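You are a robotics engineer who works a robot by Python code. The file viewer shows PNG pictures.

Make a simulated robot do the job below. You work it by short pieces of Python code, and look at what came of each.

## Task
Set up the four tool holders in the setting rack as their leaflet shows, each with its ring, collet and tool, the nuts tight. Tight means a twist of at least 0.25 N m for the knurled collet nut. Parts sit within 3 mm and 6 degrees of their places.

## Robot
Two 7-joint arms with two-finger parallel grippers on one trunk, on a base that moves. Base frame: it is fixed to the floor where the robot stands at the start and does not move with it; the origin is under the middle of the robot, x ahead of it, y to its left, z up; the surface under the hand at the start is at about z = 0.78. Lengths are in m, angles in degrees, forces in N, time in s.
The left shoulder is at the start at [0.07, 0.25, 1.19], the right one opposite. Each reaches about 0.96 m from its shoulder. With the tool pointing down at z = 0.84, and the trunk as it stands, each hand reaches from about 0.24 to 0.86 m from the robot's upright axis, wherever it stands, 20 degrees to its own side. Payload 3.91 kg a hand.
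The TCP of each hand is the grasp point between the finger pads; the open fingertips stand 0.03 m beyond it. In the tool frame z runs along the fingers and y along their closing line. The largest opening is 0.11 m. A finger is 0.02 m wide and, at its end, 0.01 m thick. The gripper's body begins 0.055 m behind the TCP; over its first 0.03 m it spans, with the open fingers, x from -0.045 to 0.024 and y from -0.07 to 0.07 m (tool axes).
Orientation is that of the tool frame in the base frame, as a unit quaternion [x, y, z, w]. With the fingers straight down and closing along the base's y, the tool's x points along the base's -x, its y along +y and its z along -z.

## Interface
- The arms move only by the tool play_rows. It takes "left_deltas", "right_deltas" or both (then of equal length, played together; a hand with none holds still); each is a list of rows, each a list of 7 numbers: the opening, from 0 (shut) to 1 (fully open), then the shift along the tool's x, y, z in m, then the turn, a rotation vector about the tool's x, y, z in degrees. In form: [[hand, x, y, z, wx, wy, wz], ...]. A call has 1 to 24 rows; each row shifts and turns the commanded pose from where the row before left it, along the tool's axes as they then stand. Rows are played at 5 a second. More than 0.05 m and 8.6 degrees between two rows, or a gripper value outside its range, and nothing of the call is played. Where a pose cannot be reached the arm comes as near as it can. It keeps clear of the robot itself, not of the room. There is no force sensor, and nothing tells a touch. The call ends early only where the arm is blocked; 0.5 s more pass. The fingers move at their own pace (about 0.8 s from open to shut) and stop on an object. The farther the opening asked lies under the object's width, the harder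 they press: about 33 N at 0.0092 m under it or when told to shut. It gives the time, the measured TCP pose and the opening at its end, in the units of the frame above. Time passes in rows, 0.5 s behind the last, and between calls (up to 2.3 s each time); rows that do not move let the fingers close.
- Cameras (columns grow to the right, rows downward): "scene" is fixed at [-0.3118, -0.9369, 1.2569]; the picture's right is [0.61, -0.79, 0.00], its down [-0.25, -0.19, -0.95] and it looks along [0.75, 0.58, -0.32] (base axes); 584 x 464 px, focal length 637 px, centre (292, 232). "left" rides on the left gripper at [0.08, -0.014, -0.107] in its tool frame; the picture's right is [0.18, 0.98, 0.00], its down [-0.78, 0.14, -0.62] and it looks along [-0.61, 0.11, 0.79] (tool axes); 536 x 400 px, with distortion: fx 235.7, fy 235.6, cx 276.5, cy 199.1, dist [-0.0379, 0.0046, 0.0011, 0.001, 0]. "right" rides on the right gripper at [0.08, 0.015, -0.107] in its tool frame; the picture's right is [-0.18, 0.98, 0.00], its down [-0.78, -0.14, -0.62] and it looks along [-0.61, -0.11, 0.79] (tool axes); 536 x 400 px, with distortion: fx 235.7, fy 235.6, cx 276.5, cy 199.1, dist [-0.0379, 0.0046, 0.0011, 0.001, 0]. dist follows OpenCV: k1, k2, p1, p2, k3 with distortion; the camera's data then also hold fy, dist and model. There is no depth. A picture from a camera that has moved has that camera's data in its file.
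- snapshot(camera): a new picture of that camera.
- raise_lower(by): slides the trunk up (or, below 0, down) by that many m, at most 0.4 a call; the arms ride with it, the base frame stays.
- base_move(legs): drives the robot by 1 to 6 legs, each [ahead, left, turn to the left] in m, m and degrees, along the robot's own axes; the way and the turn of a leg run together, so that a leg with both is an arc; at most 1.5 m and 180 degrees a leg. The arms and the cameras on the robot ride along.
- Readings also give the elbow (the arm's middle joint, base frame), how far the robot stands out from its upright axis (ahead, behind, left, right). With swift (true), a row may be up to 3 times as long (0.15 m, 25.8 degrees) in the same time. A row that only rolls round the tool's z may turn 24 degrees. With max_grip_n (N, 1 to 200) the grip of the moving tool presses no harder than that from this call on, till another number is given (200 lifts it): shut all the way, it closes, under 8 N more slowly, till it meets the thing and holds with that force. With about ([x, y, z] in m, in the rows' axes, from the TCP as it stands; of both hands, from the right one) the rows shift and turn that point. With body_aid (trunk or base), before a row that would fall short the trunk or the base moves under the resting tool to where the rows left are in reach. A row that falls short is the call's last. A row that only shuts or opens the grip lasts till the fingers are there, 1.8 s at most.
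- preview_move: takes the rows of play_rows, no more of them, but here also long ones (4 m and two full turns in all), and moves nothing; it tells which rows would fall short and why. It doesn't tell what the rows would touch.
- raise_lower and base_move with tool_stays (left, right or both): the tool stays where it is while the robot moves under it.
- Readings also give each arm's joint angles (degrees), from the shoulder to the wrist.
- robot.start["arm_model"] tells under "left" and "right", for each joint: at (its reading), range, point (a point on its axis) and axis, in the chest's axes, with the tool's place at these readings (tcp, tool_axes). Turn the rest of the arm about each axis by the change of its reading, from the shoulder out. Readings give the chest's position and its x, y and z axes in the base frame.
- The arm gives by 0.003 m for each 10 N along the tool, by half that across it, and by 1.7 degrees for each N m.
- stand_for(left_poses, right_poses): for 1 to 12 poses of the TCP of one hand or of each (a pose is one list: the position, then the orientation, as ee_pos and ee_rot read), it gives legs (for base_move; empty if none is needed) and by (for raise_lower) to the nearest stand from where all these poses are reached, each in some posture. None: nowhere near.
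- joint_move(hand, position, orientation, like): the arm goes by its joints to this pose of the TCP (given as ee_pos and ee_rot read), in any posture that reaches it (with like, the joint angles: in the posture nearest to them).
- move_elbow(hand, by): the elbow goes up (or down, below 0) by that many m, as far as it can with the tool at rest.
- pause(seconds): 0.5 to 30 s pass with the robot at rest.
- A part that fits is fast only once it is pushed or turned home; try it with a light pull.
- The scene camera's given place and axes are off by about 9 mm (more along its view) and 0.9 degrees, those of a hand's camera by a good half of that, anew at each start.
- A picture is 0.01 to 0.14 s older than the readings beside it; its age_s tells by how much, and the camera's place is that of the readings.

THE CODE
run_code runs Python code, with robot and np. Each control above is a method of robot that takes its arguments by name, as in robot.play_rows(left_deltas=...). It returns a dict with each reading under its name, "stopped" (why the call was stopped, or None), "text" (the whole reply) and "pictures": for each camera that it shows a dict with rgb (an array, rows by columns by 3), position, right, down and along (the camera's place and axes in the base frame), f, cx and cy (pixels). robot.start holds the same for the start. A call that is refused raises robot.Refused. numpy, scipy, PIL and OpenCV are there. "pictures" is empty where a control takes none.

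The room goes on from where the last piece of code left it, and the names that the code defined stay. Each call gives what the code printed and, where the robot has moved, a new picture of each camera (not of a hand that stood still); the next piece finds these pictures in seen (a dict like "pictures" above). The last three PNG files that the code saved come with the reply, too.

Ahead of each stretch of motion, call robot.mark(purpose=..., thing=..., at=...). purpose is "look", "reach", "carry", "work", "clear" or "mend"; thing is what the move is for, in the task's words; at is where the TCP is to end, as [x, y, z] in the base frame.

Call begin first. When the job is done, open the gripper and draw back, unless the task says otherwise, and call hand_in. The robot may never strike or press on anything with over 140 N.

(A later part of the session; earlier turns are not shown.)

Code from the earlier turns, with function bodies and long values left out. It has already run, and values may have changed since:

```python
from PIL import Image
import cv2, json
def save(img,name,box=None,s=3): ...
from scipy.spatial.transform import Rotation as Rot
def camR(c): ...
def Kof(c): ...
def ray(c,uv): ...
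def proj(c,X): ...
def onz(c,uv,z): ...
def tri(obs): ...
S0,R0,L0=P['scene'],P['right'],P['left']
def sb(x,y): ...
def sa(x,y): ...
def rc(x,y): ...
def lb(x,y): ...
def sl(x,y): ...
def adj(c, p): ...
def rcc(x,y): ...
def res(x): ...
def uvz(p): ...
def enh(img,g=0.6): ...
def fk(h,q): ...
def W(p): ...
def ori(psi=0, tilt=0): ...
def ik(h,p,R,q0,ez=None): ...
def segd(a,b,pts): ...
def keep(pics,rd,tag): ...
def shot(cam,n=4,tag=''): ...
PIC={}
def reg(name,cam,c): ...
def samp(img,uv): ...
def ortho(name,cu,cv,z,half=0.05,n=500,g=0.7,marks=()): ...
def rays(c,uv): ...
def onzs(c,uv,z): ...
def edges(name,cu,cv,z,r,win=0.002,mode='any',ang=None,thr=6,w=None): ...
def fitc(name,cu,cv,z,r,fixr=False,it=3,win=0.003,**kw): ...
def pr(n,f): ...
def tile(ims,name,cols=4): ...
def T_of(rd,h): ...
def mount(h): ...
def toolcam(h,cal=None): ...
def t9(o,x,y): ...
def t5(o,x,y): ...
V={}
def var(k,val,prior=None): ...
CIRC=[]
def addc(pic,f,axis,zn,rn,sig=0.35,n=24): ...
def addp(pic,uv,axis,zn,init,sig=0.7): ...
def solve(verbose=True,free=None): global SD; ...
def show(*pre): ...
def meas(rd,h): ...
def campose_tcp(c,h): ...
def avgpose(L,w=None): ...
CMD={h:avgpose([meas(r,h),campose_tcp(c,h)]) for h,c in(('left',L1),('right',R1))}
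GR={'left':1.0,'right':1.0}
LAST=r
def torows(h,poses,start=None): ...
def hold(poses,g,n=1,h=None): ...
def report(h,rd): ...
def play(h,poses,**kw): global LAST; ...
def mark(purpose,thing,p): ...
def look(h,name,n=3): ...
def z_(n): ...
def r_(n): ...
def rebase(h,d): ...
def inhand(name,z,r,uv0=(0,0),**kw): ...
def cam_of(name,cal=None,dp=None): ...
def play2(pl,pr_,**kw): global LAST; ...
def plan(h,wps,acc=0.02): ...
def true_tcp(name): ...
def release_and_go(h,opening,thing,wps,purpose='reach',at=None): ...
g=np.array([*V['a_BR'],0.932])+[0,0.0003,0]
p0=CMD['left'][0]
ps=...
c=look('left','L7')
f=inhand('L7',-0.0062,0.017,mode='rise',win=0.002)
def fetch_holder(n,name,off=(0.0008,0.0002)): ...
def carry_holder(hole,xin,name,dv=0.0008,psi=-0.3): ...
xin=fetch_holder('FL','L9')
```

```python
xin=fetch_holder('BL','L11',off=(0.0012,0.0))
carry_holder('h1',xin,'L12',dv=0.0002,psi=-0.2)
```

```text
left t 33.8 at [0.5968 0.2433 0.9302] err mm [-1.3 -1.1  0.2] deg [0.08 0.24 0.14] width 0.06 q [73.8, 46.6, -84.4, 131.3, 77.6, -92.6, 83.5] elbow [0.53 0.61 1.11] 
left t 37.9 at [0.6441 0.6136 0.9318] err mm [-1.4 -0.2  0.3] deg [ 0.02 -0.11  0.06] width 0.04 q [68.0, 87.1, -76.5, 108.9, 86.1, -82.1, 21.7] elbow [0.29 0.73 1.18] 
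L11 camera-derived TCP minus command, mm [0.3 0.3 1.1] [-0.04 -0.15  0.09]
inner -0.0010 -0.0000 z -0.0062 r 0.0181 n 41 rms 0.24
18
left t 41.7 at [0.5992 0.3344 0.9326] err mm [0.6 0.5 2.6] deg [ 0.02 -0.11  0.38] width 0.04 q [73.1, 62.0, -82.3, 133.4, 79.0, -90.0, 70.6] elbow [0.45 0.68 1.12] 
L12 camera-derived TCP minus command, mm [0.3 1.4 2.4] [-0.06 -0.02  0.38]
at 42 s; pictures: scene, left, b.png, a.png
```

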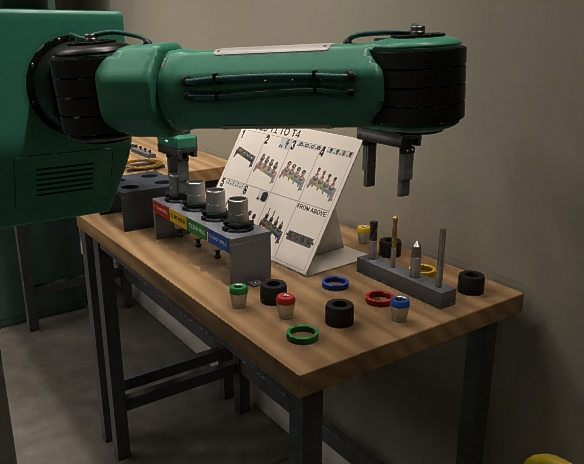

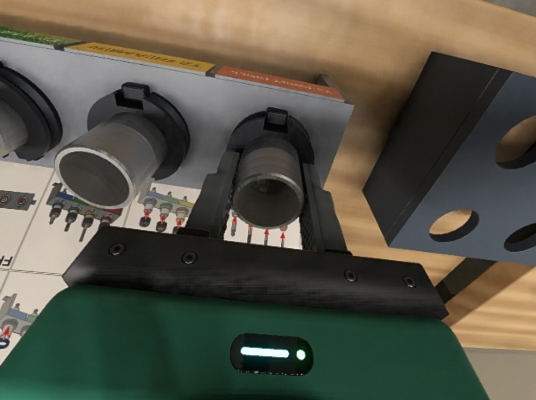

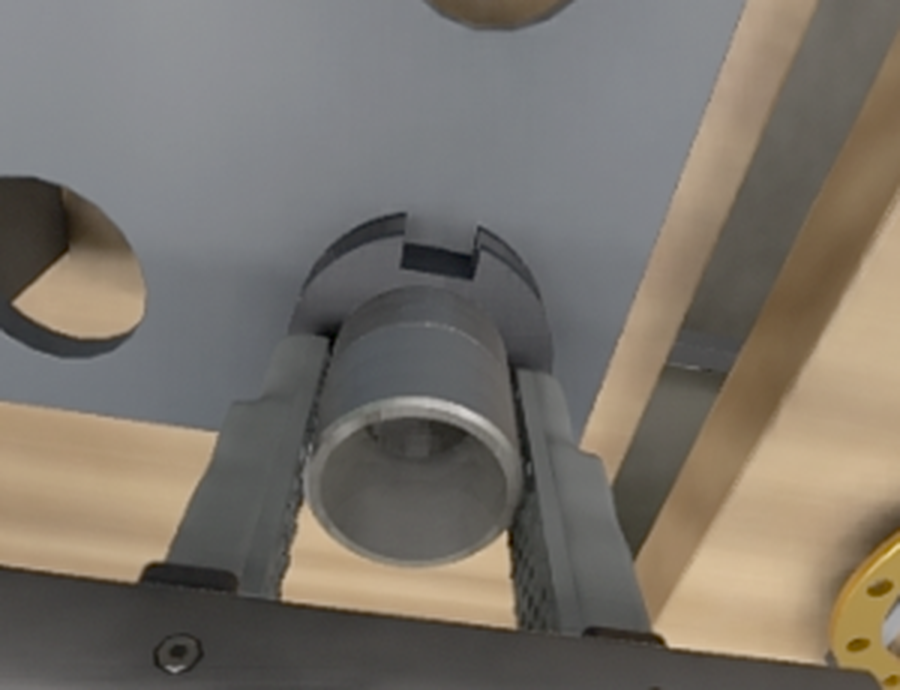

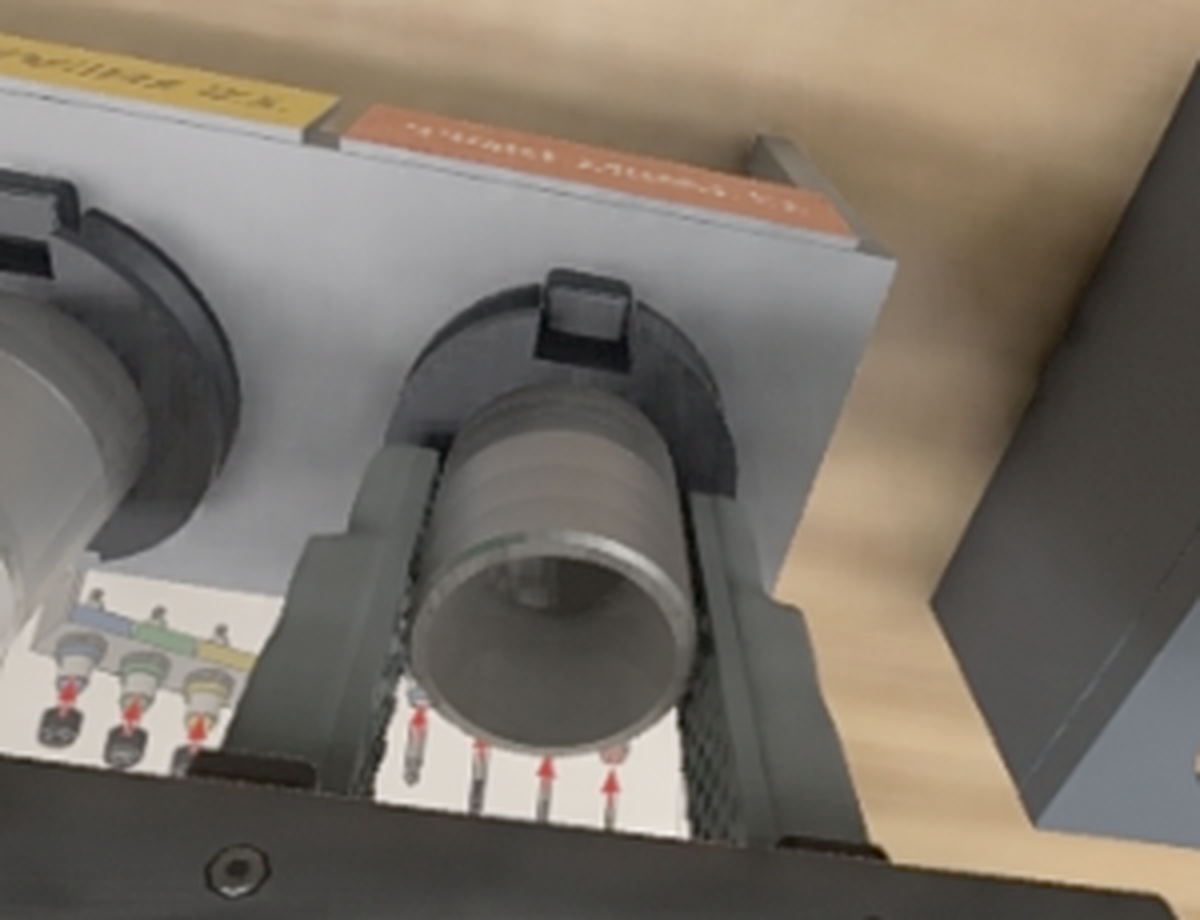

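```python
def half(pic,cu,cv,far=True,span=80,step=6):
    o=cam_of(pic)['position']; a=np.degrees(np.arctan2(cv-o[1],cu-o[0]))+(0 if far else 180)
    return a+np.arange(-span,span+1,step)
def overlay(pic,circs,box=None,s=8,g=.7,pts=None,margin=8):
    c=cam_of(pic); a=np.radians(np.arange(0,361,5))
    L=[proj(c,np.stack([q[0]+q[3]*np.cos(a),q[1]+q[3]*np.sin(a),np.full(len(a),q[2])],1)) for q in circs]
    if box is None:
        A=np.vstack(L); m=(A.min(0)+A.max(0))/2; hw=(A.max(0)-A.min(0)).max()/2+margin
    else: m,hw=np.array(box[:2]),box[2]
    N=s if s>50 else 400; k=N/(2*hw)
    M=np.array([[k,0,N/2-k*m[0]],[0,k,N/2-k*m[1]]])
    im=enh(cv2.warpAffine(c['rgb'],M,(N,N),flags=cv2.INTER_CUBIC),g).copy()
    for l in L:
        for q in (l@M[:,:2].T+M[:,2]): cv2.circle(im,(int(q[0]*16),int(q[1]*16)),12,(255,0,255),-1,cv2.LINE_AA,4)
    if pts is not None:
        for q in (np.array(pts)@M[:,:2].T+M[:,2]): cv2.circle(im,(int(q[0]*16),int(q[1]*16)),24,(0,255,255),-1,cv2.LINE_AA,4)
    cv2.putText(im,pic,(4,14),0,.5,(255,255,255))
    return im
zt=z_('tab')
ims=[]
for p in('L4','L5','R2'):
    for n in('rring','bring'):
        a=V['a_'+n]; ims.append(overlay(p,[(*a,zt,.026),(*a,zt+.008,.026),(*a,zt+.008,.0205)]))
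for p,n in(('L4','rcol'),('L5','rcol'),('R2','bcol'),('L4','nutA'),('L5','nutA'),('L4','nutB')):
    a=V['a_'+n]
    ims.append(overlay(p,[(*a,z_('col'),.0165),(*a,zt,.0115)] if 'col' in n else [(*a,z_('nut'),.024),(*a,zt,.024),(*a,z_('nut'),.012)]))
tile(ims,'a.png',4)
save(enh(PIC['R2'][1]['rgb'],.7),'b.png',(180,10,536,240),4.5)
```

```text
at 42 s; pictures: a.png, b.png
```

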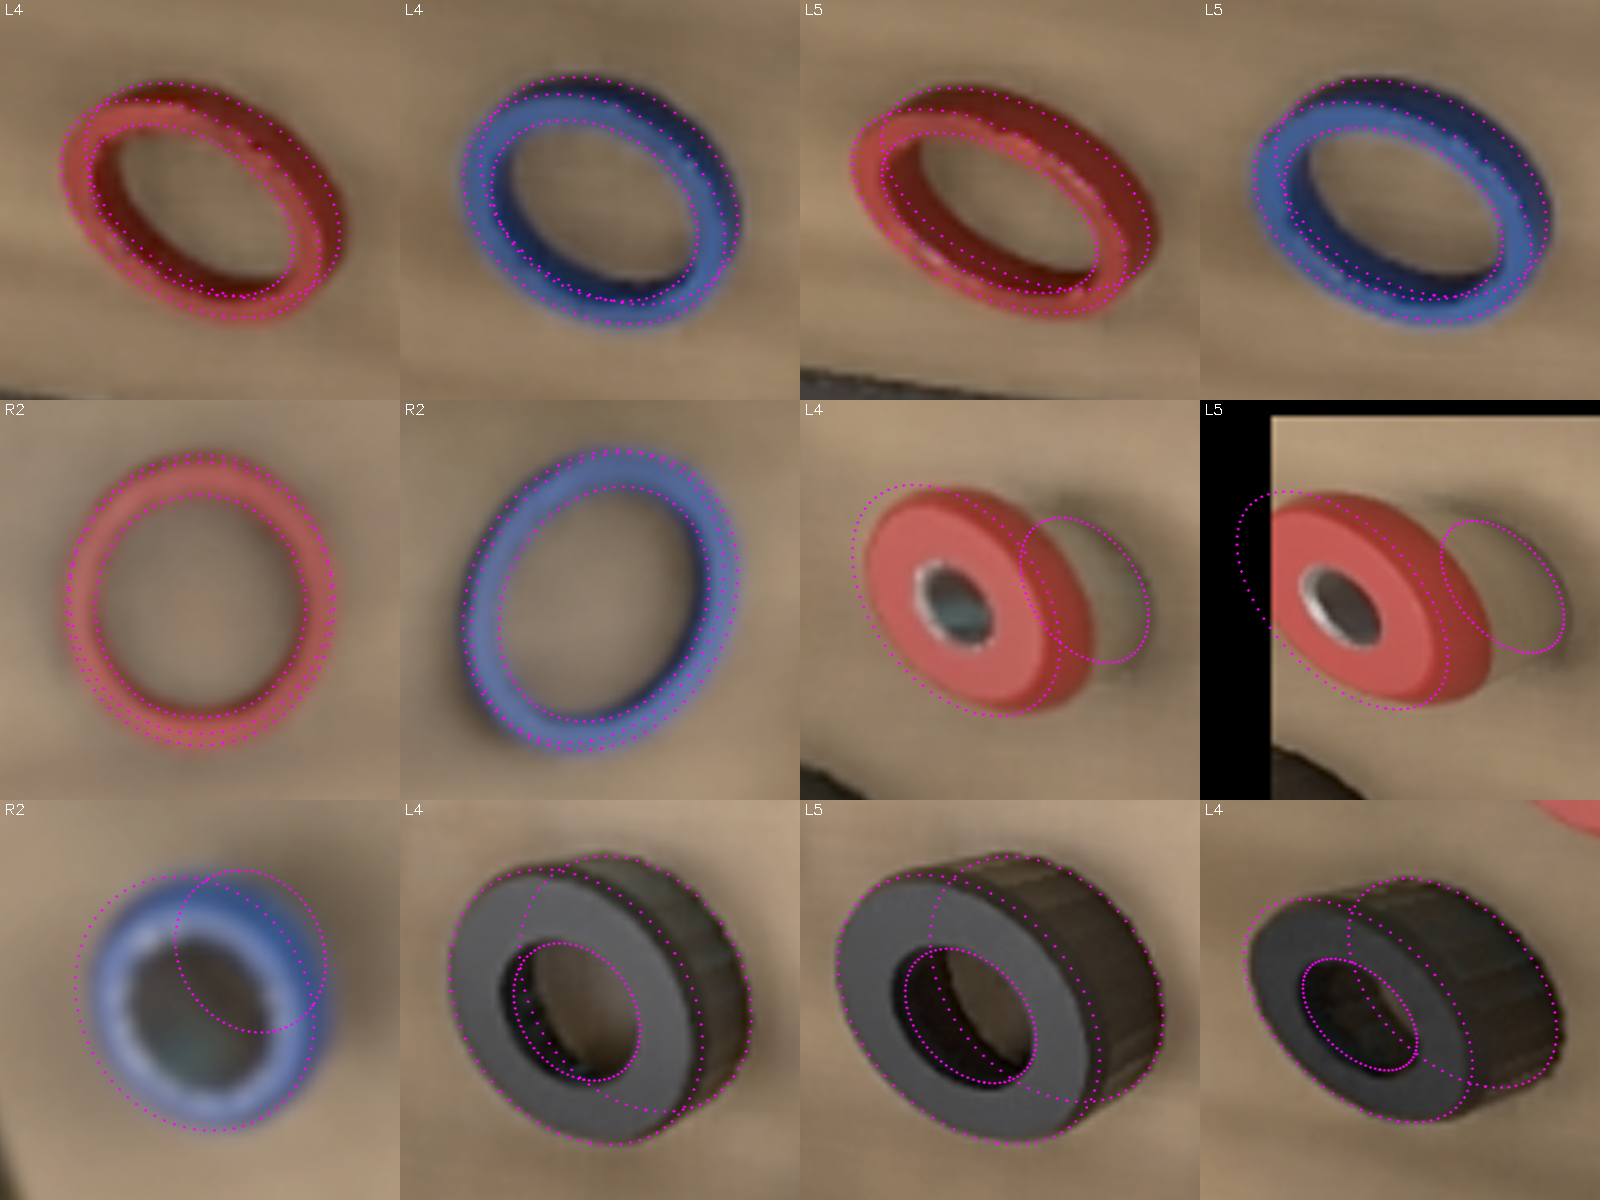

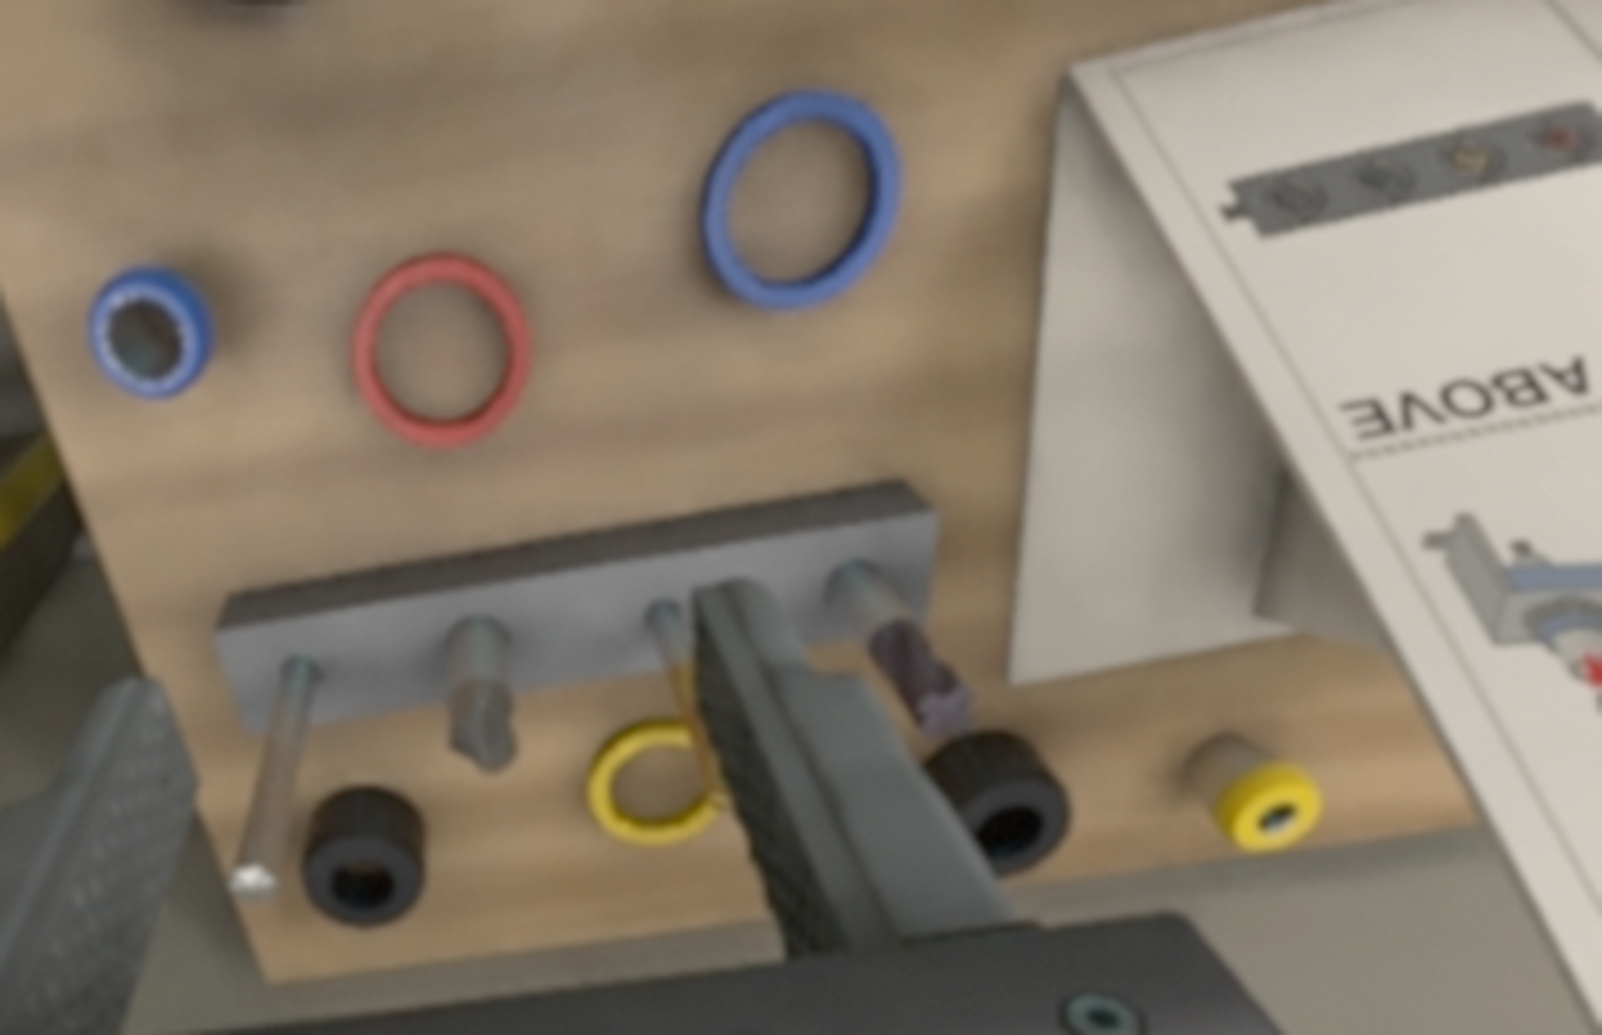

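```python
def fit_ring(p,n,zb=None,add=True,mask=None):
    a=V['a_'+n]; zb=z_('tab') if zb is None else zb
    for far,z,zn,r0,rn in((True,zb+.008,'ring',.026,'ringO'),(False,zb,'tab',.026,'ringO'),(False,zb+.008,'ring',.021,'ringI'),(True,zb,'tab',.021,'ringI')):
        ang=half(p,*a,far=far,span=72,step=8)
        col={'r':(1,-1,-.6),'b':(-1,-.3,1),'g':(-1,.6,-.2),'y':(.4,.6,-1.2)}[n[0]]
        w=np.array(col)*(-1 if rn=='ringO' else 1)
        if n[0] in'rb' and zn=='tab': e=edges(p,*a,z,r0,win=.0025,mode='rise' if rn=='ringO' else 'fall',ang=ang)
        else: e=edges(p,*a,z,r0,win=.0025,mode='any',ang=ang)
        if len(e)>5: addc(p,dict(e=e,u=a[0],v=a[1],z=z,r=r0),n,zn,rn,sig=0.5,n=12)
def fit_nut(p,n,zt_=None):
    a=V['a_'+n]
    for far,z,zn,r0,rn in((True,z_('nut'),'nut',.0235,'nutT'),(False,z_('tab'),'tab',.024,'nutO')):
        e=edges(p,*a,z,r0,win=.003,mode='rise',ang=half(p,*a,far=far,span=64,step=8))
        if len(e)>5: addc(p,dict(e=e,u=a[0],v=a[1],z=z,r=r0),n,zn,rn,sig=0.5,n=14)
def t45(x,y): return np.array([180+x/4.5-.5,10+y/4.5-.5])
for n,uvR,uvS,zn in(('ycol',t45(1276,817),sb(617,146),'col'),('nutD',t45(1008,824),sb(722,199),'nut'),('yring',t45(657,786),sb(850,314),'ring'),('nutC',t45(361,883),None,'nut'),('bcol',t45(146,340),None,'col')):
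    p=onzs(cam_of('R2'),[uvR],z_(zn))[0]; print(n,p); addp('R2',uvR,n,zn,p)
    if uvS: addp('S0',uvS,n,zn,p,1.0)
addp('R2',t45(254,880),'reamer','reamer',[0,0,0]); addp('R2',t45(1068,72),'leafBR','tab',[0,0,0]); addp('R2',t45(270,984),'tBR','tab',[0,0,0],1); addp('R2',t45(216,633),'blk1t','blk1t',[0,0,0])
p=onzs(cam_of('R2'),[t45(1010,686),t45(1255,613)],z_('tab')+.002); print('leaflet base',p)
for p,ns in dict(L4=('rring','bring'),L5=('rring','bring'),R2=('rring','bring'),R1=('rring','bring','yring'),R0=('rring','bring')).items():
    for n in ns: fit_ring(p,n)
for p,ns in dict(L4=('nutA','nutB'),L5=('nutA',),R2=('nutC',),R0=('nutA','nutB'),R1=('nutC',)).items():
    for n in ns: fit_nut(p,n)
for n in('h3','h2'):
    addc('L5',fitc('L5',*V['a_'+n],z_('rack'),0.0228,win=.002),n,'rack','hole')
solve(); show('cal','a_','z_','r_','dp_R')
```

```text
ycol [0.9423 0.0728 0.817 ]
nutD [ 0.934  -0.0211  0.8102]
yring [ 0.9107 -0.1459  0.7866]
nutC [ 0.919  -0.2635  0.8102]
bcol [ 0.717  -0.2763  0.817 ]
leaflet base [[ 0.8924 -0.0144  0.7816]
 [ 0.8769  0.0684  0.7816]]
median residuals {'L0': 0.27, 'L1': 0.26, 'L2': 0.26, 'L3': 0.26, 'L4': 0.27, 'L5': 0.29, 'R0': 0.37, 'R1': 0.38, 'R2': 0.36, 'S0': 0.28, 'tool': 0.21}
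cal_scene [ 0.0033  0.0015 -0.0022  0.0147  0.0039  0.0013] +- [2.9 3.4 3.  2.5 2.1 2.1]
cal_right [ 0.0015  0.003   0.0057 -0.0032 -0.0099  0.0002] +- [0.2 0.5 0.6 1.4 1.2 0.9]
cal_left [ 0.0062 -0.0019  0.0008 -0.0087  0.0002 -0.0017] +- [0.1 0.5 0.6 1.2 0.7 0.7]
a_gring [ 0.5425 -0.2326] +- [1.2 1.5]
z_ring [0.7885] +- [0.9]
a_rcol [ 0.5635 -0.1525] +- [1.2 1.5]
z_col [0.8178] +- [1.3]
a_gcol [ 0.52   -0.0676] +- [1.1 1.4]
a_nutA [ 0.5849 -0.0821] +- [0.4 0.5]
z_nut [0.8117] +- [1.]
a_nutB [ 0.6271 -0.2219] +- [0.5 0.6]
a_bcol [ 0.7169 -0.2757] +- [0.9 1. ]
a_rring [ 0.7424 -0.199 ] +- [0.6 0.5]
a_bring [ 0.7216 -0.0943] +- [0.5 0.4]
a_nutC [ 0.919  -0.2622] +- [0.9 0.8]
a_reamer [ 0.8275 -0.263 ] +- [1.1 1. ]
z_reamer [0.9178] +- [1.4]
a_drill [ 0.8267 -0.1409] +- [1.2 1.3]
z_drill [0.9133] +- [1.9]
a_c1 [0.5537 0.0137] +- [0.6 0.7]
z_rack [0.8766] +- [0.8]
a_c2 [0.6423 0.0141] +- [1.4 1.5]
a_c3 [0.5523 0.3774] +- [0.9 1. ]
a_c4 [0.6425 0.3838] +- [1.2 1. ]
a_sFR [0.5145 0.475 ] +- [0.6 0.6]
z_tab [0.7788] +- [0.9]
a_sFL [0.5139 0.6644] +- [0.8 1. ]
z_st [0.8751] +- [1.2]
a_sFRt [0.5146 0.4742] +- [0.5 0.5]
a_sBRt [0.6839 0.474 ] +- [1.  0.8]
a_leafBR [ 0.7025 -0.0241] +- [0.7 0.8]
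a_blk1t [ 0.8084 -0.2857] +- [1.3 1.2]
z_blk1t [0.8083] +- [2.]
a_tFL [0.4703 0.7197] +- [1.1 1.4]
a_tBR [ 0.9948 -0.3262] +- [1.8 1.5]
a_h1 [0.5986 0.3336] +- [0.3 0.2]
r_hole [0.0228] +- [0.]
a_h2 [0.5984 0.2435] +- [0.3 0.2]
a_h3 [0.5982 0.1534] +- [0.3 0.2]
a_h4 [0.598  0.0634] +- [0.3 0.3]
a_FR [0.5542 0.5239] +- [0.4 0.3]
z_hold [0.9388] +- [0.8]
r_rim [0.0181] +- [0.]
a_FL [0.5545 0.6141] +- [0.4 0.4]
a_BR [0.6443 0.5235] +- [0.5 0.3]
a_BL [0.6444 0.6137] +- [0.5 0.5]
a_leafTR [ 0.8519 -0.0161] +- [1.2 0.9]
z_leafTR [1.0421] +- [1.6]
dp_R0 [ 0.0005  0.0005  0.0006 -0.0008 -0.0004  0.0002] +- [0.3 0.4 0.3 0.9 0.9 0.9]
dp_R1 [ 0.0001 -0.0003 -0.0003  0.001   0.      0.0005] +- [0.4 0.4 0.4 0.9 0.9 1. ]
r_bore [0.0169] +- [0.1]
a_ycol [0.9422 0.0731] +- [2.  1.7]
a_nutD [ 0.9337 -0.0213] +- [1.7 1.3]
a_yring [ 0.9107 -0.1457] +- [0.8 0.6]
r_ringO [0.0266] +- [0.1]
r_ringI [0.0205] +- [0.1]
r_nutT [0.023] +- [0.2]
r_nutO [0.0244] +- [0.2]
dp_R2 [ 0.0002  0.0002  0.0001 -0.0005  0.0005  0.0002] +- [0.4 0.4 0.4 1.  1.  1. ]
at 42 s; pictures: none, as the robot has not moved
```

```python
p0=CMD['left'][0]
mark('clear','tool holder',[0.58,0.58,1.12])
play('left',hold([],0.064,1,'left'))
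pl=plan('left',[dict(p=[*p0[:2],1.03],b=0.045),dict(p=[0.58,0.58,1.12],R=ori(-35))])
g=np.array([*V['a_rring'],0.811])
pr_=plan('right',[dict(p=g+[0,0,0.04],R=ori(0),g=0.07,v=0.03)])
print(len(pl),len(pr_))
mark('reach','red ring',g)
play2(pl,pr_)
c=look('right','R3'); c2=look('left','L13')
fit_ring('R3','rring'); fit_ring('R3','bring'); solve(); show('cal_r','a_rring','a_bring','z_tab','z_ring','r_ring','dp_R3')
def err_of(n):
    p,R=true_tcp(n); e=p-PIC[n][1]['tcp_cmd'][0]; er=Rot.from_matrix(R@PIC[n][1]['tcp_cmd'][1].T).as_rotvec(degrees=True); print(n,'true',p,'err',(e*1000).round(1),er.round(2)); return e,er
err_of('R2');err_of('R3')
a=V['a_rring'];Image.fromarray(overlay('R3',[(*a,z_('tab'),.026),(*a,z_('ring'),.026),(*a,z_('ring'),.021)],s=800,margin=30)).save('a.png')
```

```text
left t 42.7 at [0.5965 0.3329 0.9289] err mm [-2.1 -1.  -1.1] deg [ 0.02 -0.11 -0.19] width 0.0642 q [72.9, 62.0, -82.4, 133.3, 78.8, -89.9, 70.2] elbow [0.45 0.68 1.13] 
10 7
left t 45.7 at [0.578  0.579  1.1198] err mm [-2.  -1.  -0.2] deg [-0.06  0.36 -0.05] width 0.0642 q [86.2, 91.9, -65.5, 119.6, 100.8, -108.0, -5.9] elbow [0.26 0.73 1.19] 
right t 45.7 at [ 0.7424 -0.1996  0.8529] err mm [-0.  -0.5  1.9] deg [0.11 0.02 0.06] width 0.0698 q [81.3, 53.2, -100.3, 104.7, 80.3, -74.5, 53.5] elbow [ 0.51 -0.48  1.14] 
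R3 camera-derived TCP minus command, mm [ 0.4 -2.3  0.6] [0.17 0.06 0.01]
L13 camera-derived TCP minus command, mm [-0.4 -1.8 -0.6] [ 0.    0.41 -0.06]
median residuals {'L0': 0.27, 'L1': 0.26, 'L2': 0.26, 'L3': 0.26, 'L4': 0.27, 'L5': 0.29, 'R0': 0.36, 'R1': 0.38, 'R2': 0.36, 'R3': 0.26, 'S0': 0.28, 'tool': 0.21}
cal_right [ 0.0015  0.003   0.0058 -0.0029 -0.01    0.0003] +- [0.2 0.5 0.6 1.4 1.1 0.9]
z_ring [0.7888] +- [0.9]
a_rring [ 0.7422 -0.1989] +- [0.5 0.4]
a_bring [ 0.7213 -0.0942] +- [0.4 0.3]
z_tab [0.779] +- [0.9]
r_ringO [0.0266] +- [0.1]
r_ringI [0.0205] +- [0.1]
dp_R3 [-0.0001  0.0001  0.0002 -0.0001 -0.0002 -0.    ] +- [0.4 0.4 0.4 1.1 1.1 1.2]
R2 true [ 0.742  -0.2005  1.0204] err [-0.7 -0.1  0.4] [0.2  0.08 0.06]
R3 true [ 0.7428 -0.2006  0.8521] err [ 0.4 -1.5  1.1] [0.13 0.04 0.03]
at 46 s; pictures: scene, right, left, a.png
```

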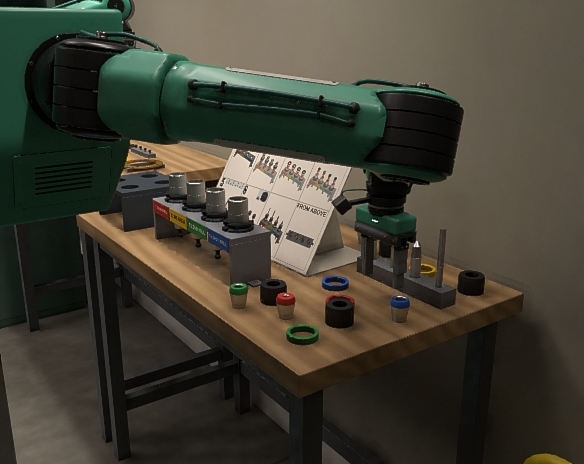

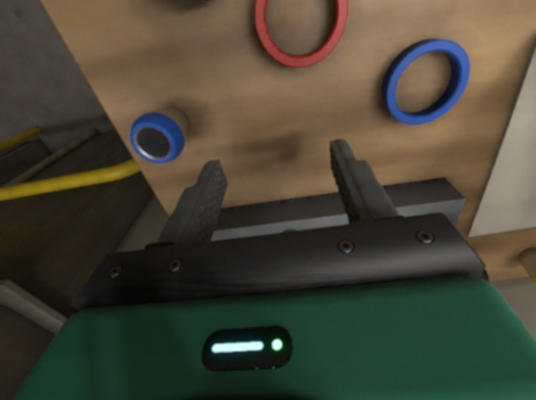

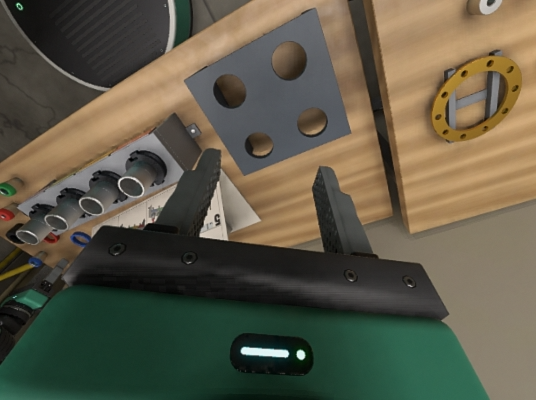

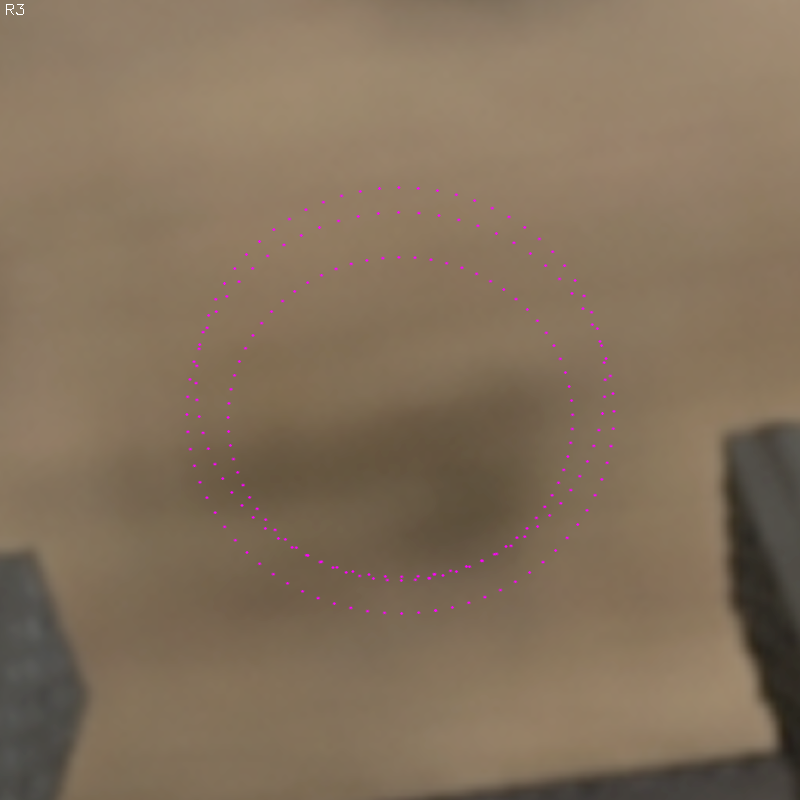

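```python
CIRC[:]=[q for q in CIRC if not(q[0]=='R3' and q[2]=='rring')]
S5=shot('scene'); reg('S5','scene',S5); c=look('right','R3b')
print('ring still moving?',np.abs(c['rgb'].astype(float)-PIC['R3'][1]['rgb']).max())
Image.fromarray(np.vstack([cv2.resize(enh(q['rgb'][200:370,210:520],.7),None,fx=4,fy=4,interpolation=cv2.INTER_CUBIC) for q in(S0,S5)])).save('a.png')
p=onzs(cam_of('R3'),[(301,17)],z_('ring'))[0]; print(p)
V['a_rring2']=p[:2].copy()
for i in range(2): fit_ring('R3','rring2'); solve()
show('a_rring','a_nutB','a_bring','dp_R3')
a=V['a_rring2'];b=V['a_bring'];cc=V['a_bcol'];nb=V['a_nutB']
Image.fromarray(overlay('R3',[(*a,z_('tab'),.026),(*a,z_('ring'),.026),(*a,z_('ring'),.021),(*b,z_('ring'),.026),(*cc,z_('col'),.014),(*nb,z_('tab'),.024)],box=(300,100,180),s=1000)).save('b.png')
```

```text
R3b camera-derived TCP minus command, mm [ 0.4 -2.3  0.6] [0.17 0.06 0.01]
ring still moving? 21.0
[ 0.6702 -0.172   0.7888]
median residuals {'L0': 0.27, 'L1': 0.26, 'L2': 0.26, 'L3': 0.27, 'L4': 0.27, 'L5': 0.29, 'R0': 0.37, 'R1': 0.36, 'R2': 0.38, 'R3': 0.33, 'S0': 0.29, 'tool': 0.21}
median residuals {'L0': 0.27, 'L1': 0.26, 'L2': 0.26, 'L3': 0.27, 'L4': 0.27, 'L5': 0.29, 'R0': 0.36, 'R1': 0.36, 'R2': 0.38, 'R3': 0.36, 'S0': 0.29, 'tool': 0.21}
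a_nutB [ 0.627  -0.2218] +- [0.4 0.5]
a_rring [ 0.7422 -0.1988] +- [0.5 0.4]
a_bring [ 0.7214 -0.0942] +- [0.4 0.3]
dp_R3 [-0.      0.      0.0003 -0.0003  0.      0.0002] +- [0.4 0.4 0.4 1.1 1.1 1.2]
a_rring2 [ 0.6701 -0.1727] +- [0.4 0.4]
at 46 s; pictures: a.png, b.png
```

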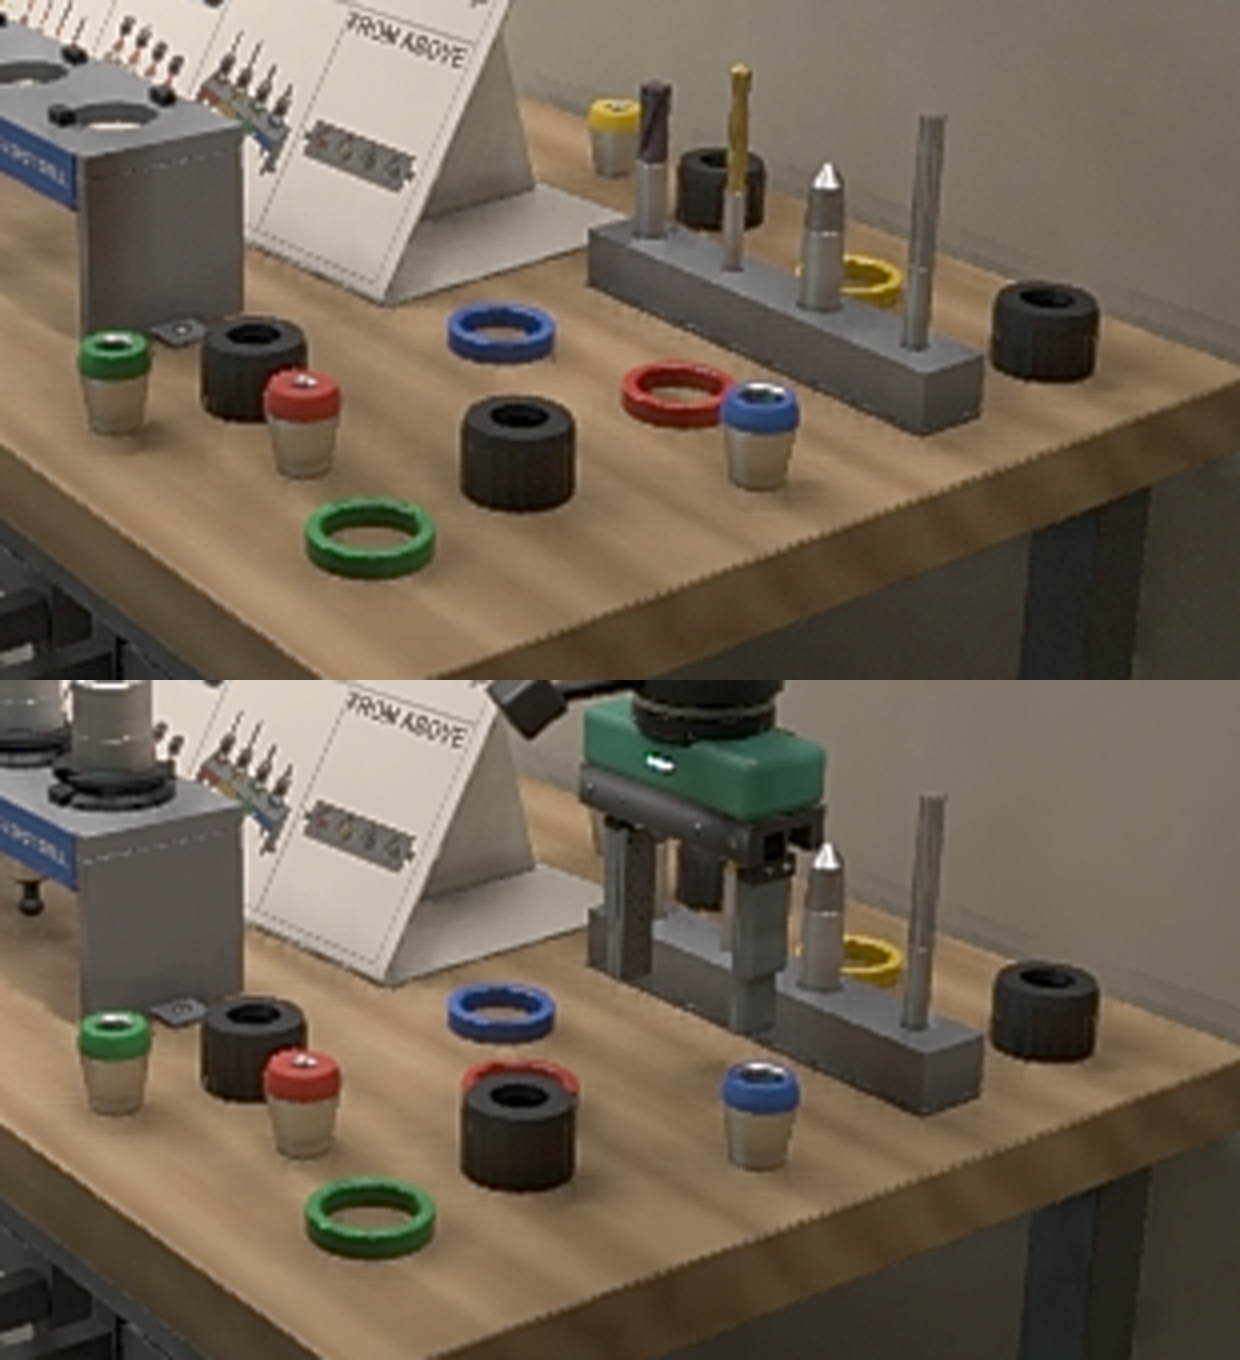

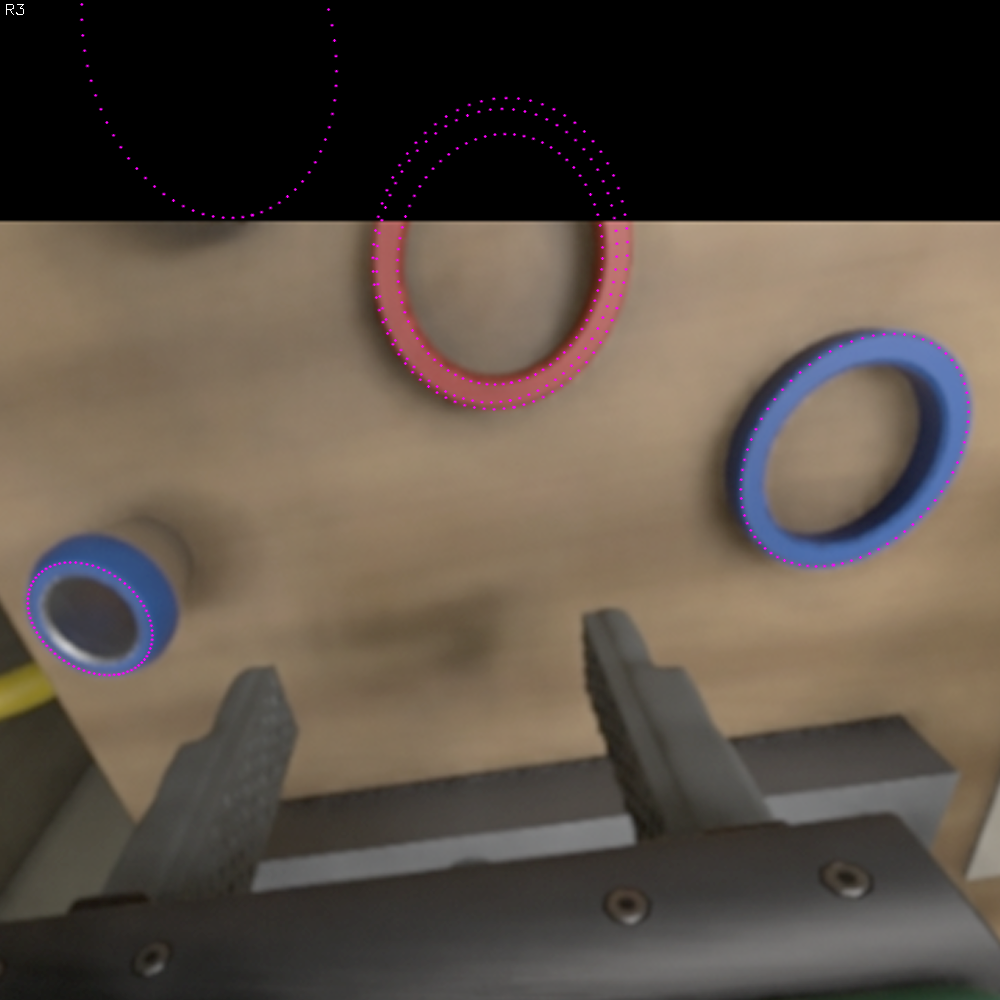

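```python
rebase('right',[0,-0.001,0.0008])
g=np.array([*V['a_rring2'],0.8112])
mark('reach','red ring',g)
ps=plan('right',[dict(p=[*g[:2],0.86],R=ori(40),b=0.02),dict(p=g,v=0.016,g=0.068)]); print(len(ps))
play('right',ps)
c=look('right','R4')
fit_ring('R4','rring2'); solve(); show('cal_r','a_rring2','z_tab','z_ring','r_ring','dp_R4'); err_of('R4')
a=V['a_rring2'];Image.fromarray(overlay('R4',[(*a,z_('tab'),.026),(*a,z_('ring'),.026),(*a,z_('ring'),.021)],s=800,margin=30)).save('a.png')
```

```text
10
right t 48.2 at [ 0.6707 -0.1704  0.8094] err mm [ 0.6  2.3 -1.8] deg [-0.3  -0.17  0.04] width 0.0684 q [77.2, 54.0, -104.6, 114.9, 71.6, -71.1, 25.4] elbow [ 0.5  -0.48  1.13] 
R4 camera-derived TCP minus command, mm [-0.7  1.  -1.3] [-0.14 -0.04 -0.08]
median residuals {'L0': 0.27, 'L1': 0.26, 'L2': 0.26, 'L3': 0.25, 'L4': 0.27, 'L5': 0.27, 'R0': 0.37, 'R1': 0.37, 'R2': 0.39, 'R3': 0.36, 'R4': 0.3, 'S0': 0.28, 'tool': 0.24}
cal_right [ 0.0014  0.003   0.0056 -0.0026 -0.0099  0.0008] +- [0.2 0.5 0.6 1.3 1.1 0.9]
z_ring [0.7891] +- [0.8]
z_tab [0.7792] +- [0.8]
r_ringO [0.0265] +- [0.1]
r_ringI [0.0205] +- [0.1]
a_rring2 [ 0.6696 -0.172 ] +- [0.4 0.3]
dp_R4 [-0.0012  0.0004 -0.0005 -0.0004 -0.001  -0.0002] +- [0.4 0.3 0.4 1.1 1.2 1.2]
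R4 true [ 0.6707 -0.1721  0.8104] err [ 0.7  0.6 -0.8] [-0.26 -0.15 -0.05]
at 48 s; pictures: scene, right, a.png
```

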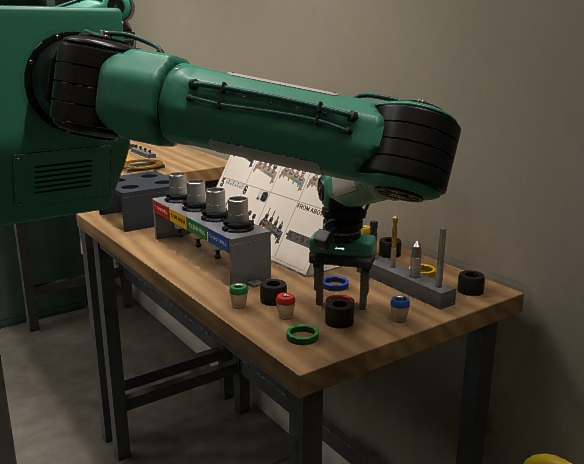

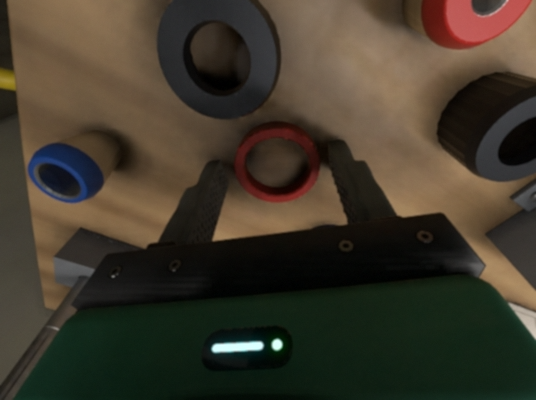

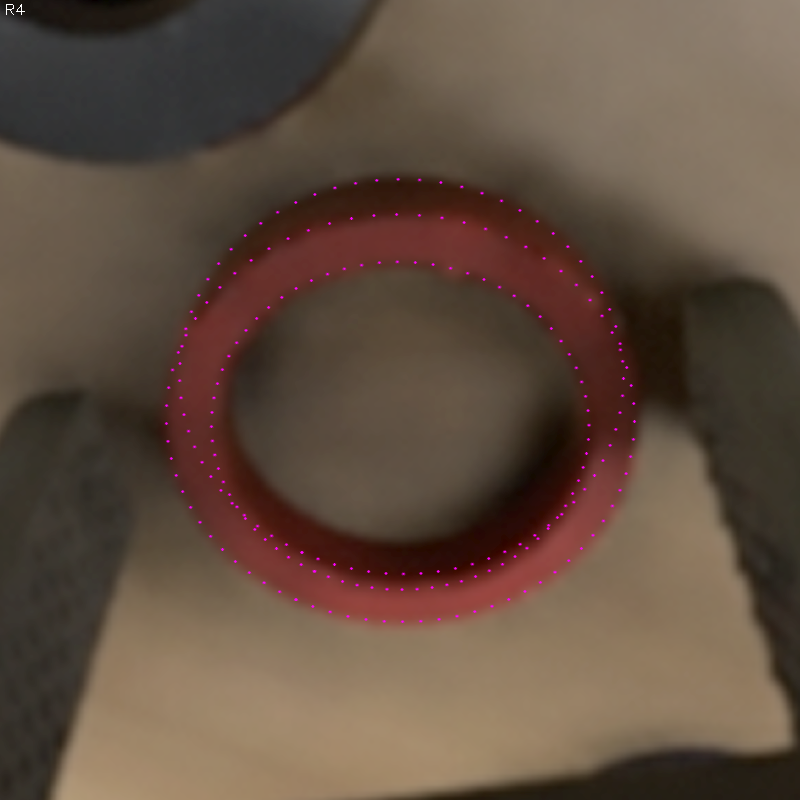

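```python
play('right',hold([],0.045,1,'right'))
c=look('right','R5')
assert abs(LAST['right_gripper_width']-0.052)<0.003
p0=CMD['right'][0]; t=V['a_h1']
ps=plan('right',[dict(p=[p0[0],p0[1],1.0],b=0.09),dict(p=[*t,1.0],b=0.03),dict(p=[*t,0.982],v=0.02)]); print(len(ps))
print(np.array([q[0] for q in ps]))
pv=robot.preview_move(right_deltas=torows('right',ps))['text']; print(pv)
assert 'every row' in pv
mark('carry','red ring',[*t,0.925])
play('right',ps)
c=look('right','R6')
save(enh(c['rgb'],.6),'a.png',(160,60,400,260),5); save(enh(PIC['R5'][1]['rgb'],.6),'b.png',(160,60,400,260),5)
```

```text
right t 48.7 at [ 0.6708 -0.1706  0.8097] err mm [ 0.8  2.  -1.5] deg [-0.3  -0.17  0.04] width 0.0518 q [77.3, 54.0, -104.5, 114.8, 71.7, -71.2, 25.3] elbow [ 0.5  -0.48  1.13] 
R5 camera-derived TCP minus command, mm [-0.5  0.9 -0.9] [-0.17  0.02 -0.07]
18
[[ 0.6701 -0.1727  0.8258]
 [ 0.6701 -0.1727  0.8583]
 [ 0.6701 -0.1727  0.9008]
 [ 0.6695 -0.1689  0.9431]
 [ 0.6666 -0.1483  0.9795]
 [ 0.6613 -0.1108  0.9975]
 [ 0.6554 -0.0688  1.    ]
 [ 0.6494 -0.0267  1.    ]
 [ 0.6435  0.0155  1.    ]
 [ 0.6375  0.0576  1.    ]
 [ 0.6315  0.0997  1.    ]
 [ 0.6256  0.1419  1.    ]
 [ 0.6196  0.184   1.    ]
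 [ 0.6136  0.2261  1.    ]
 [ 0.6077  0.2682  1.    ]
 [ 0.6021  0.3076  0.9999]
 [ 0.599   0.3297  0.9927]
 [ 0.5984  0.3336  0.982 ]]
every row is in reach
right t 52.8 at [0.5968 0.3327 0.9807] err mm [-1.7 -0.9 -1.3] deg [ 0.27 -0.25 -0.07] width 0.0517 q [92.3, -15.9, -93.6, 83.9, 92.2, -85.8, 60.1] elbow [ 0.64 -0.03  1.2 ] 
R6 camera-derived TCP minus command, mm [-0.7 -1.1 -1. ] [ 0.11 -0.21 -0.02]
at 53 s; pictures: scene, right, a.png, b.png
```

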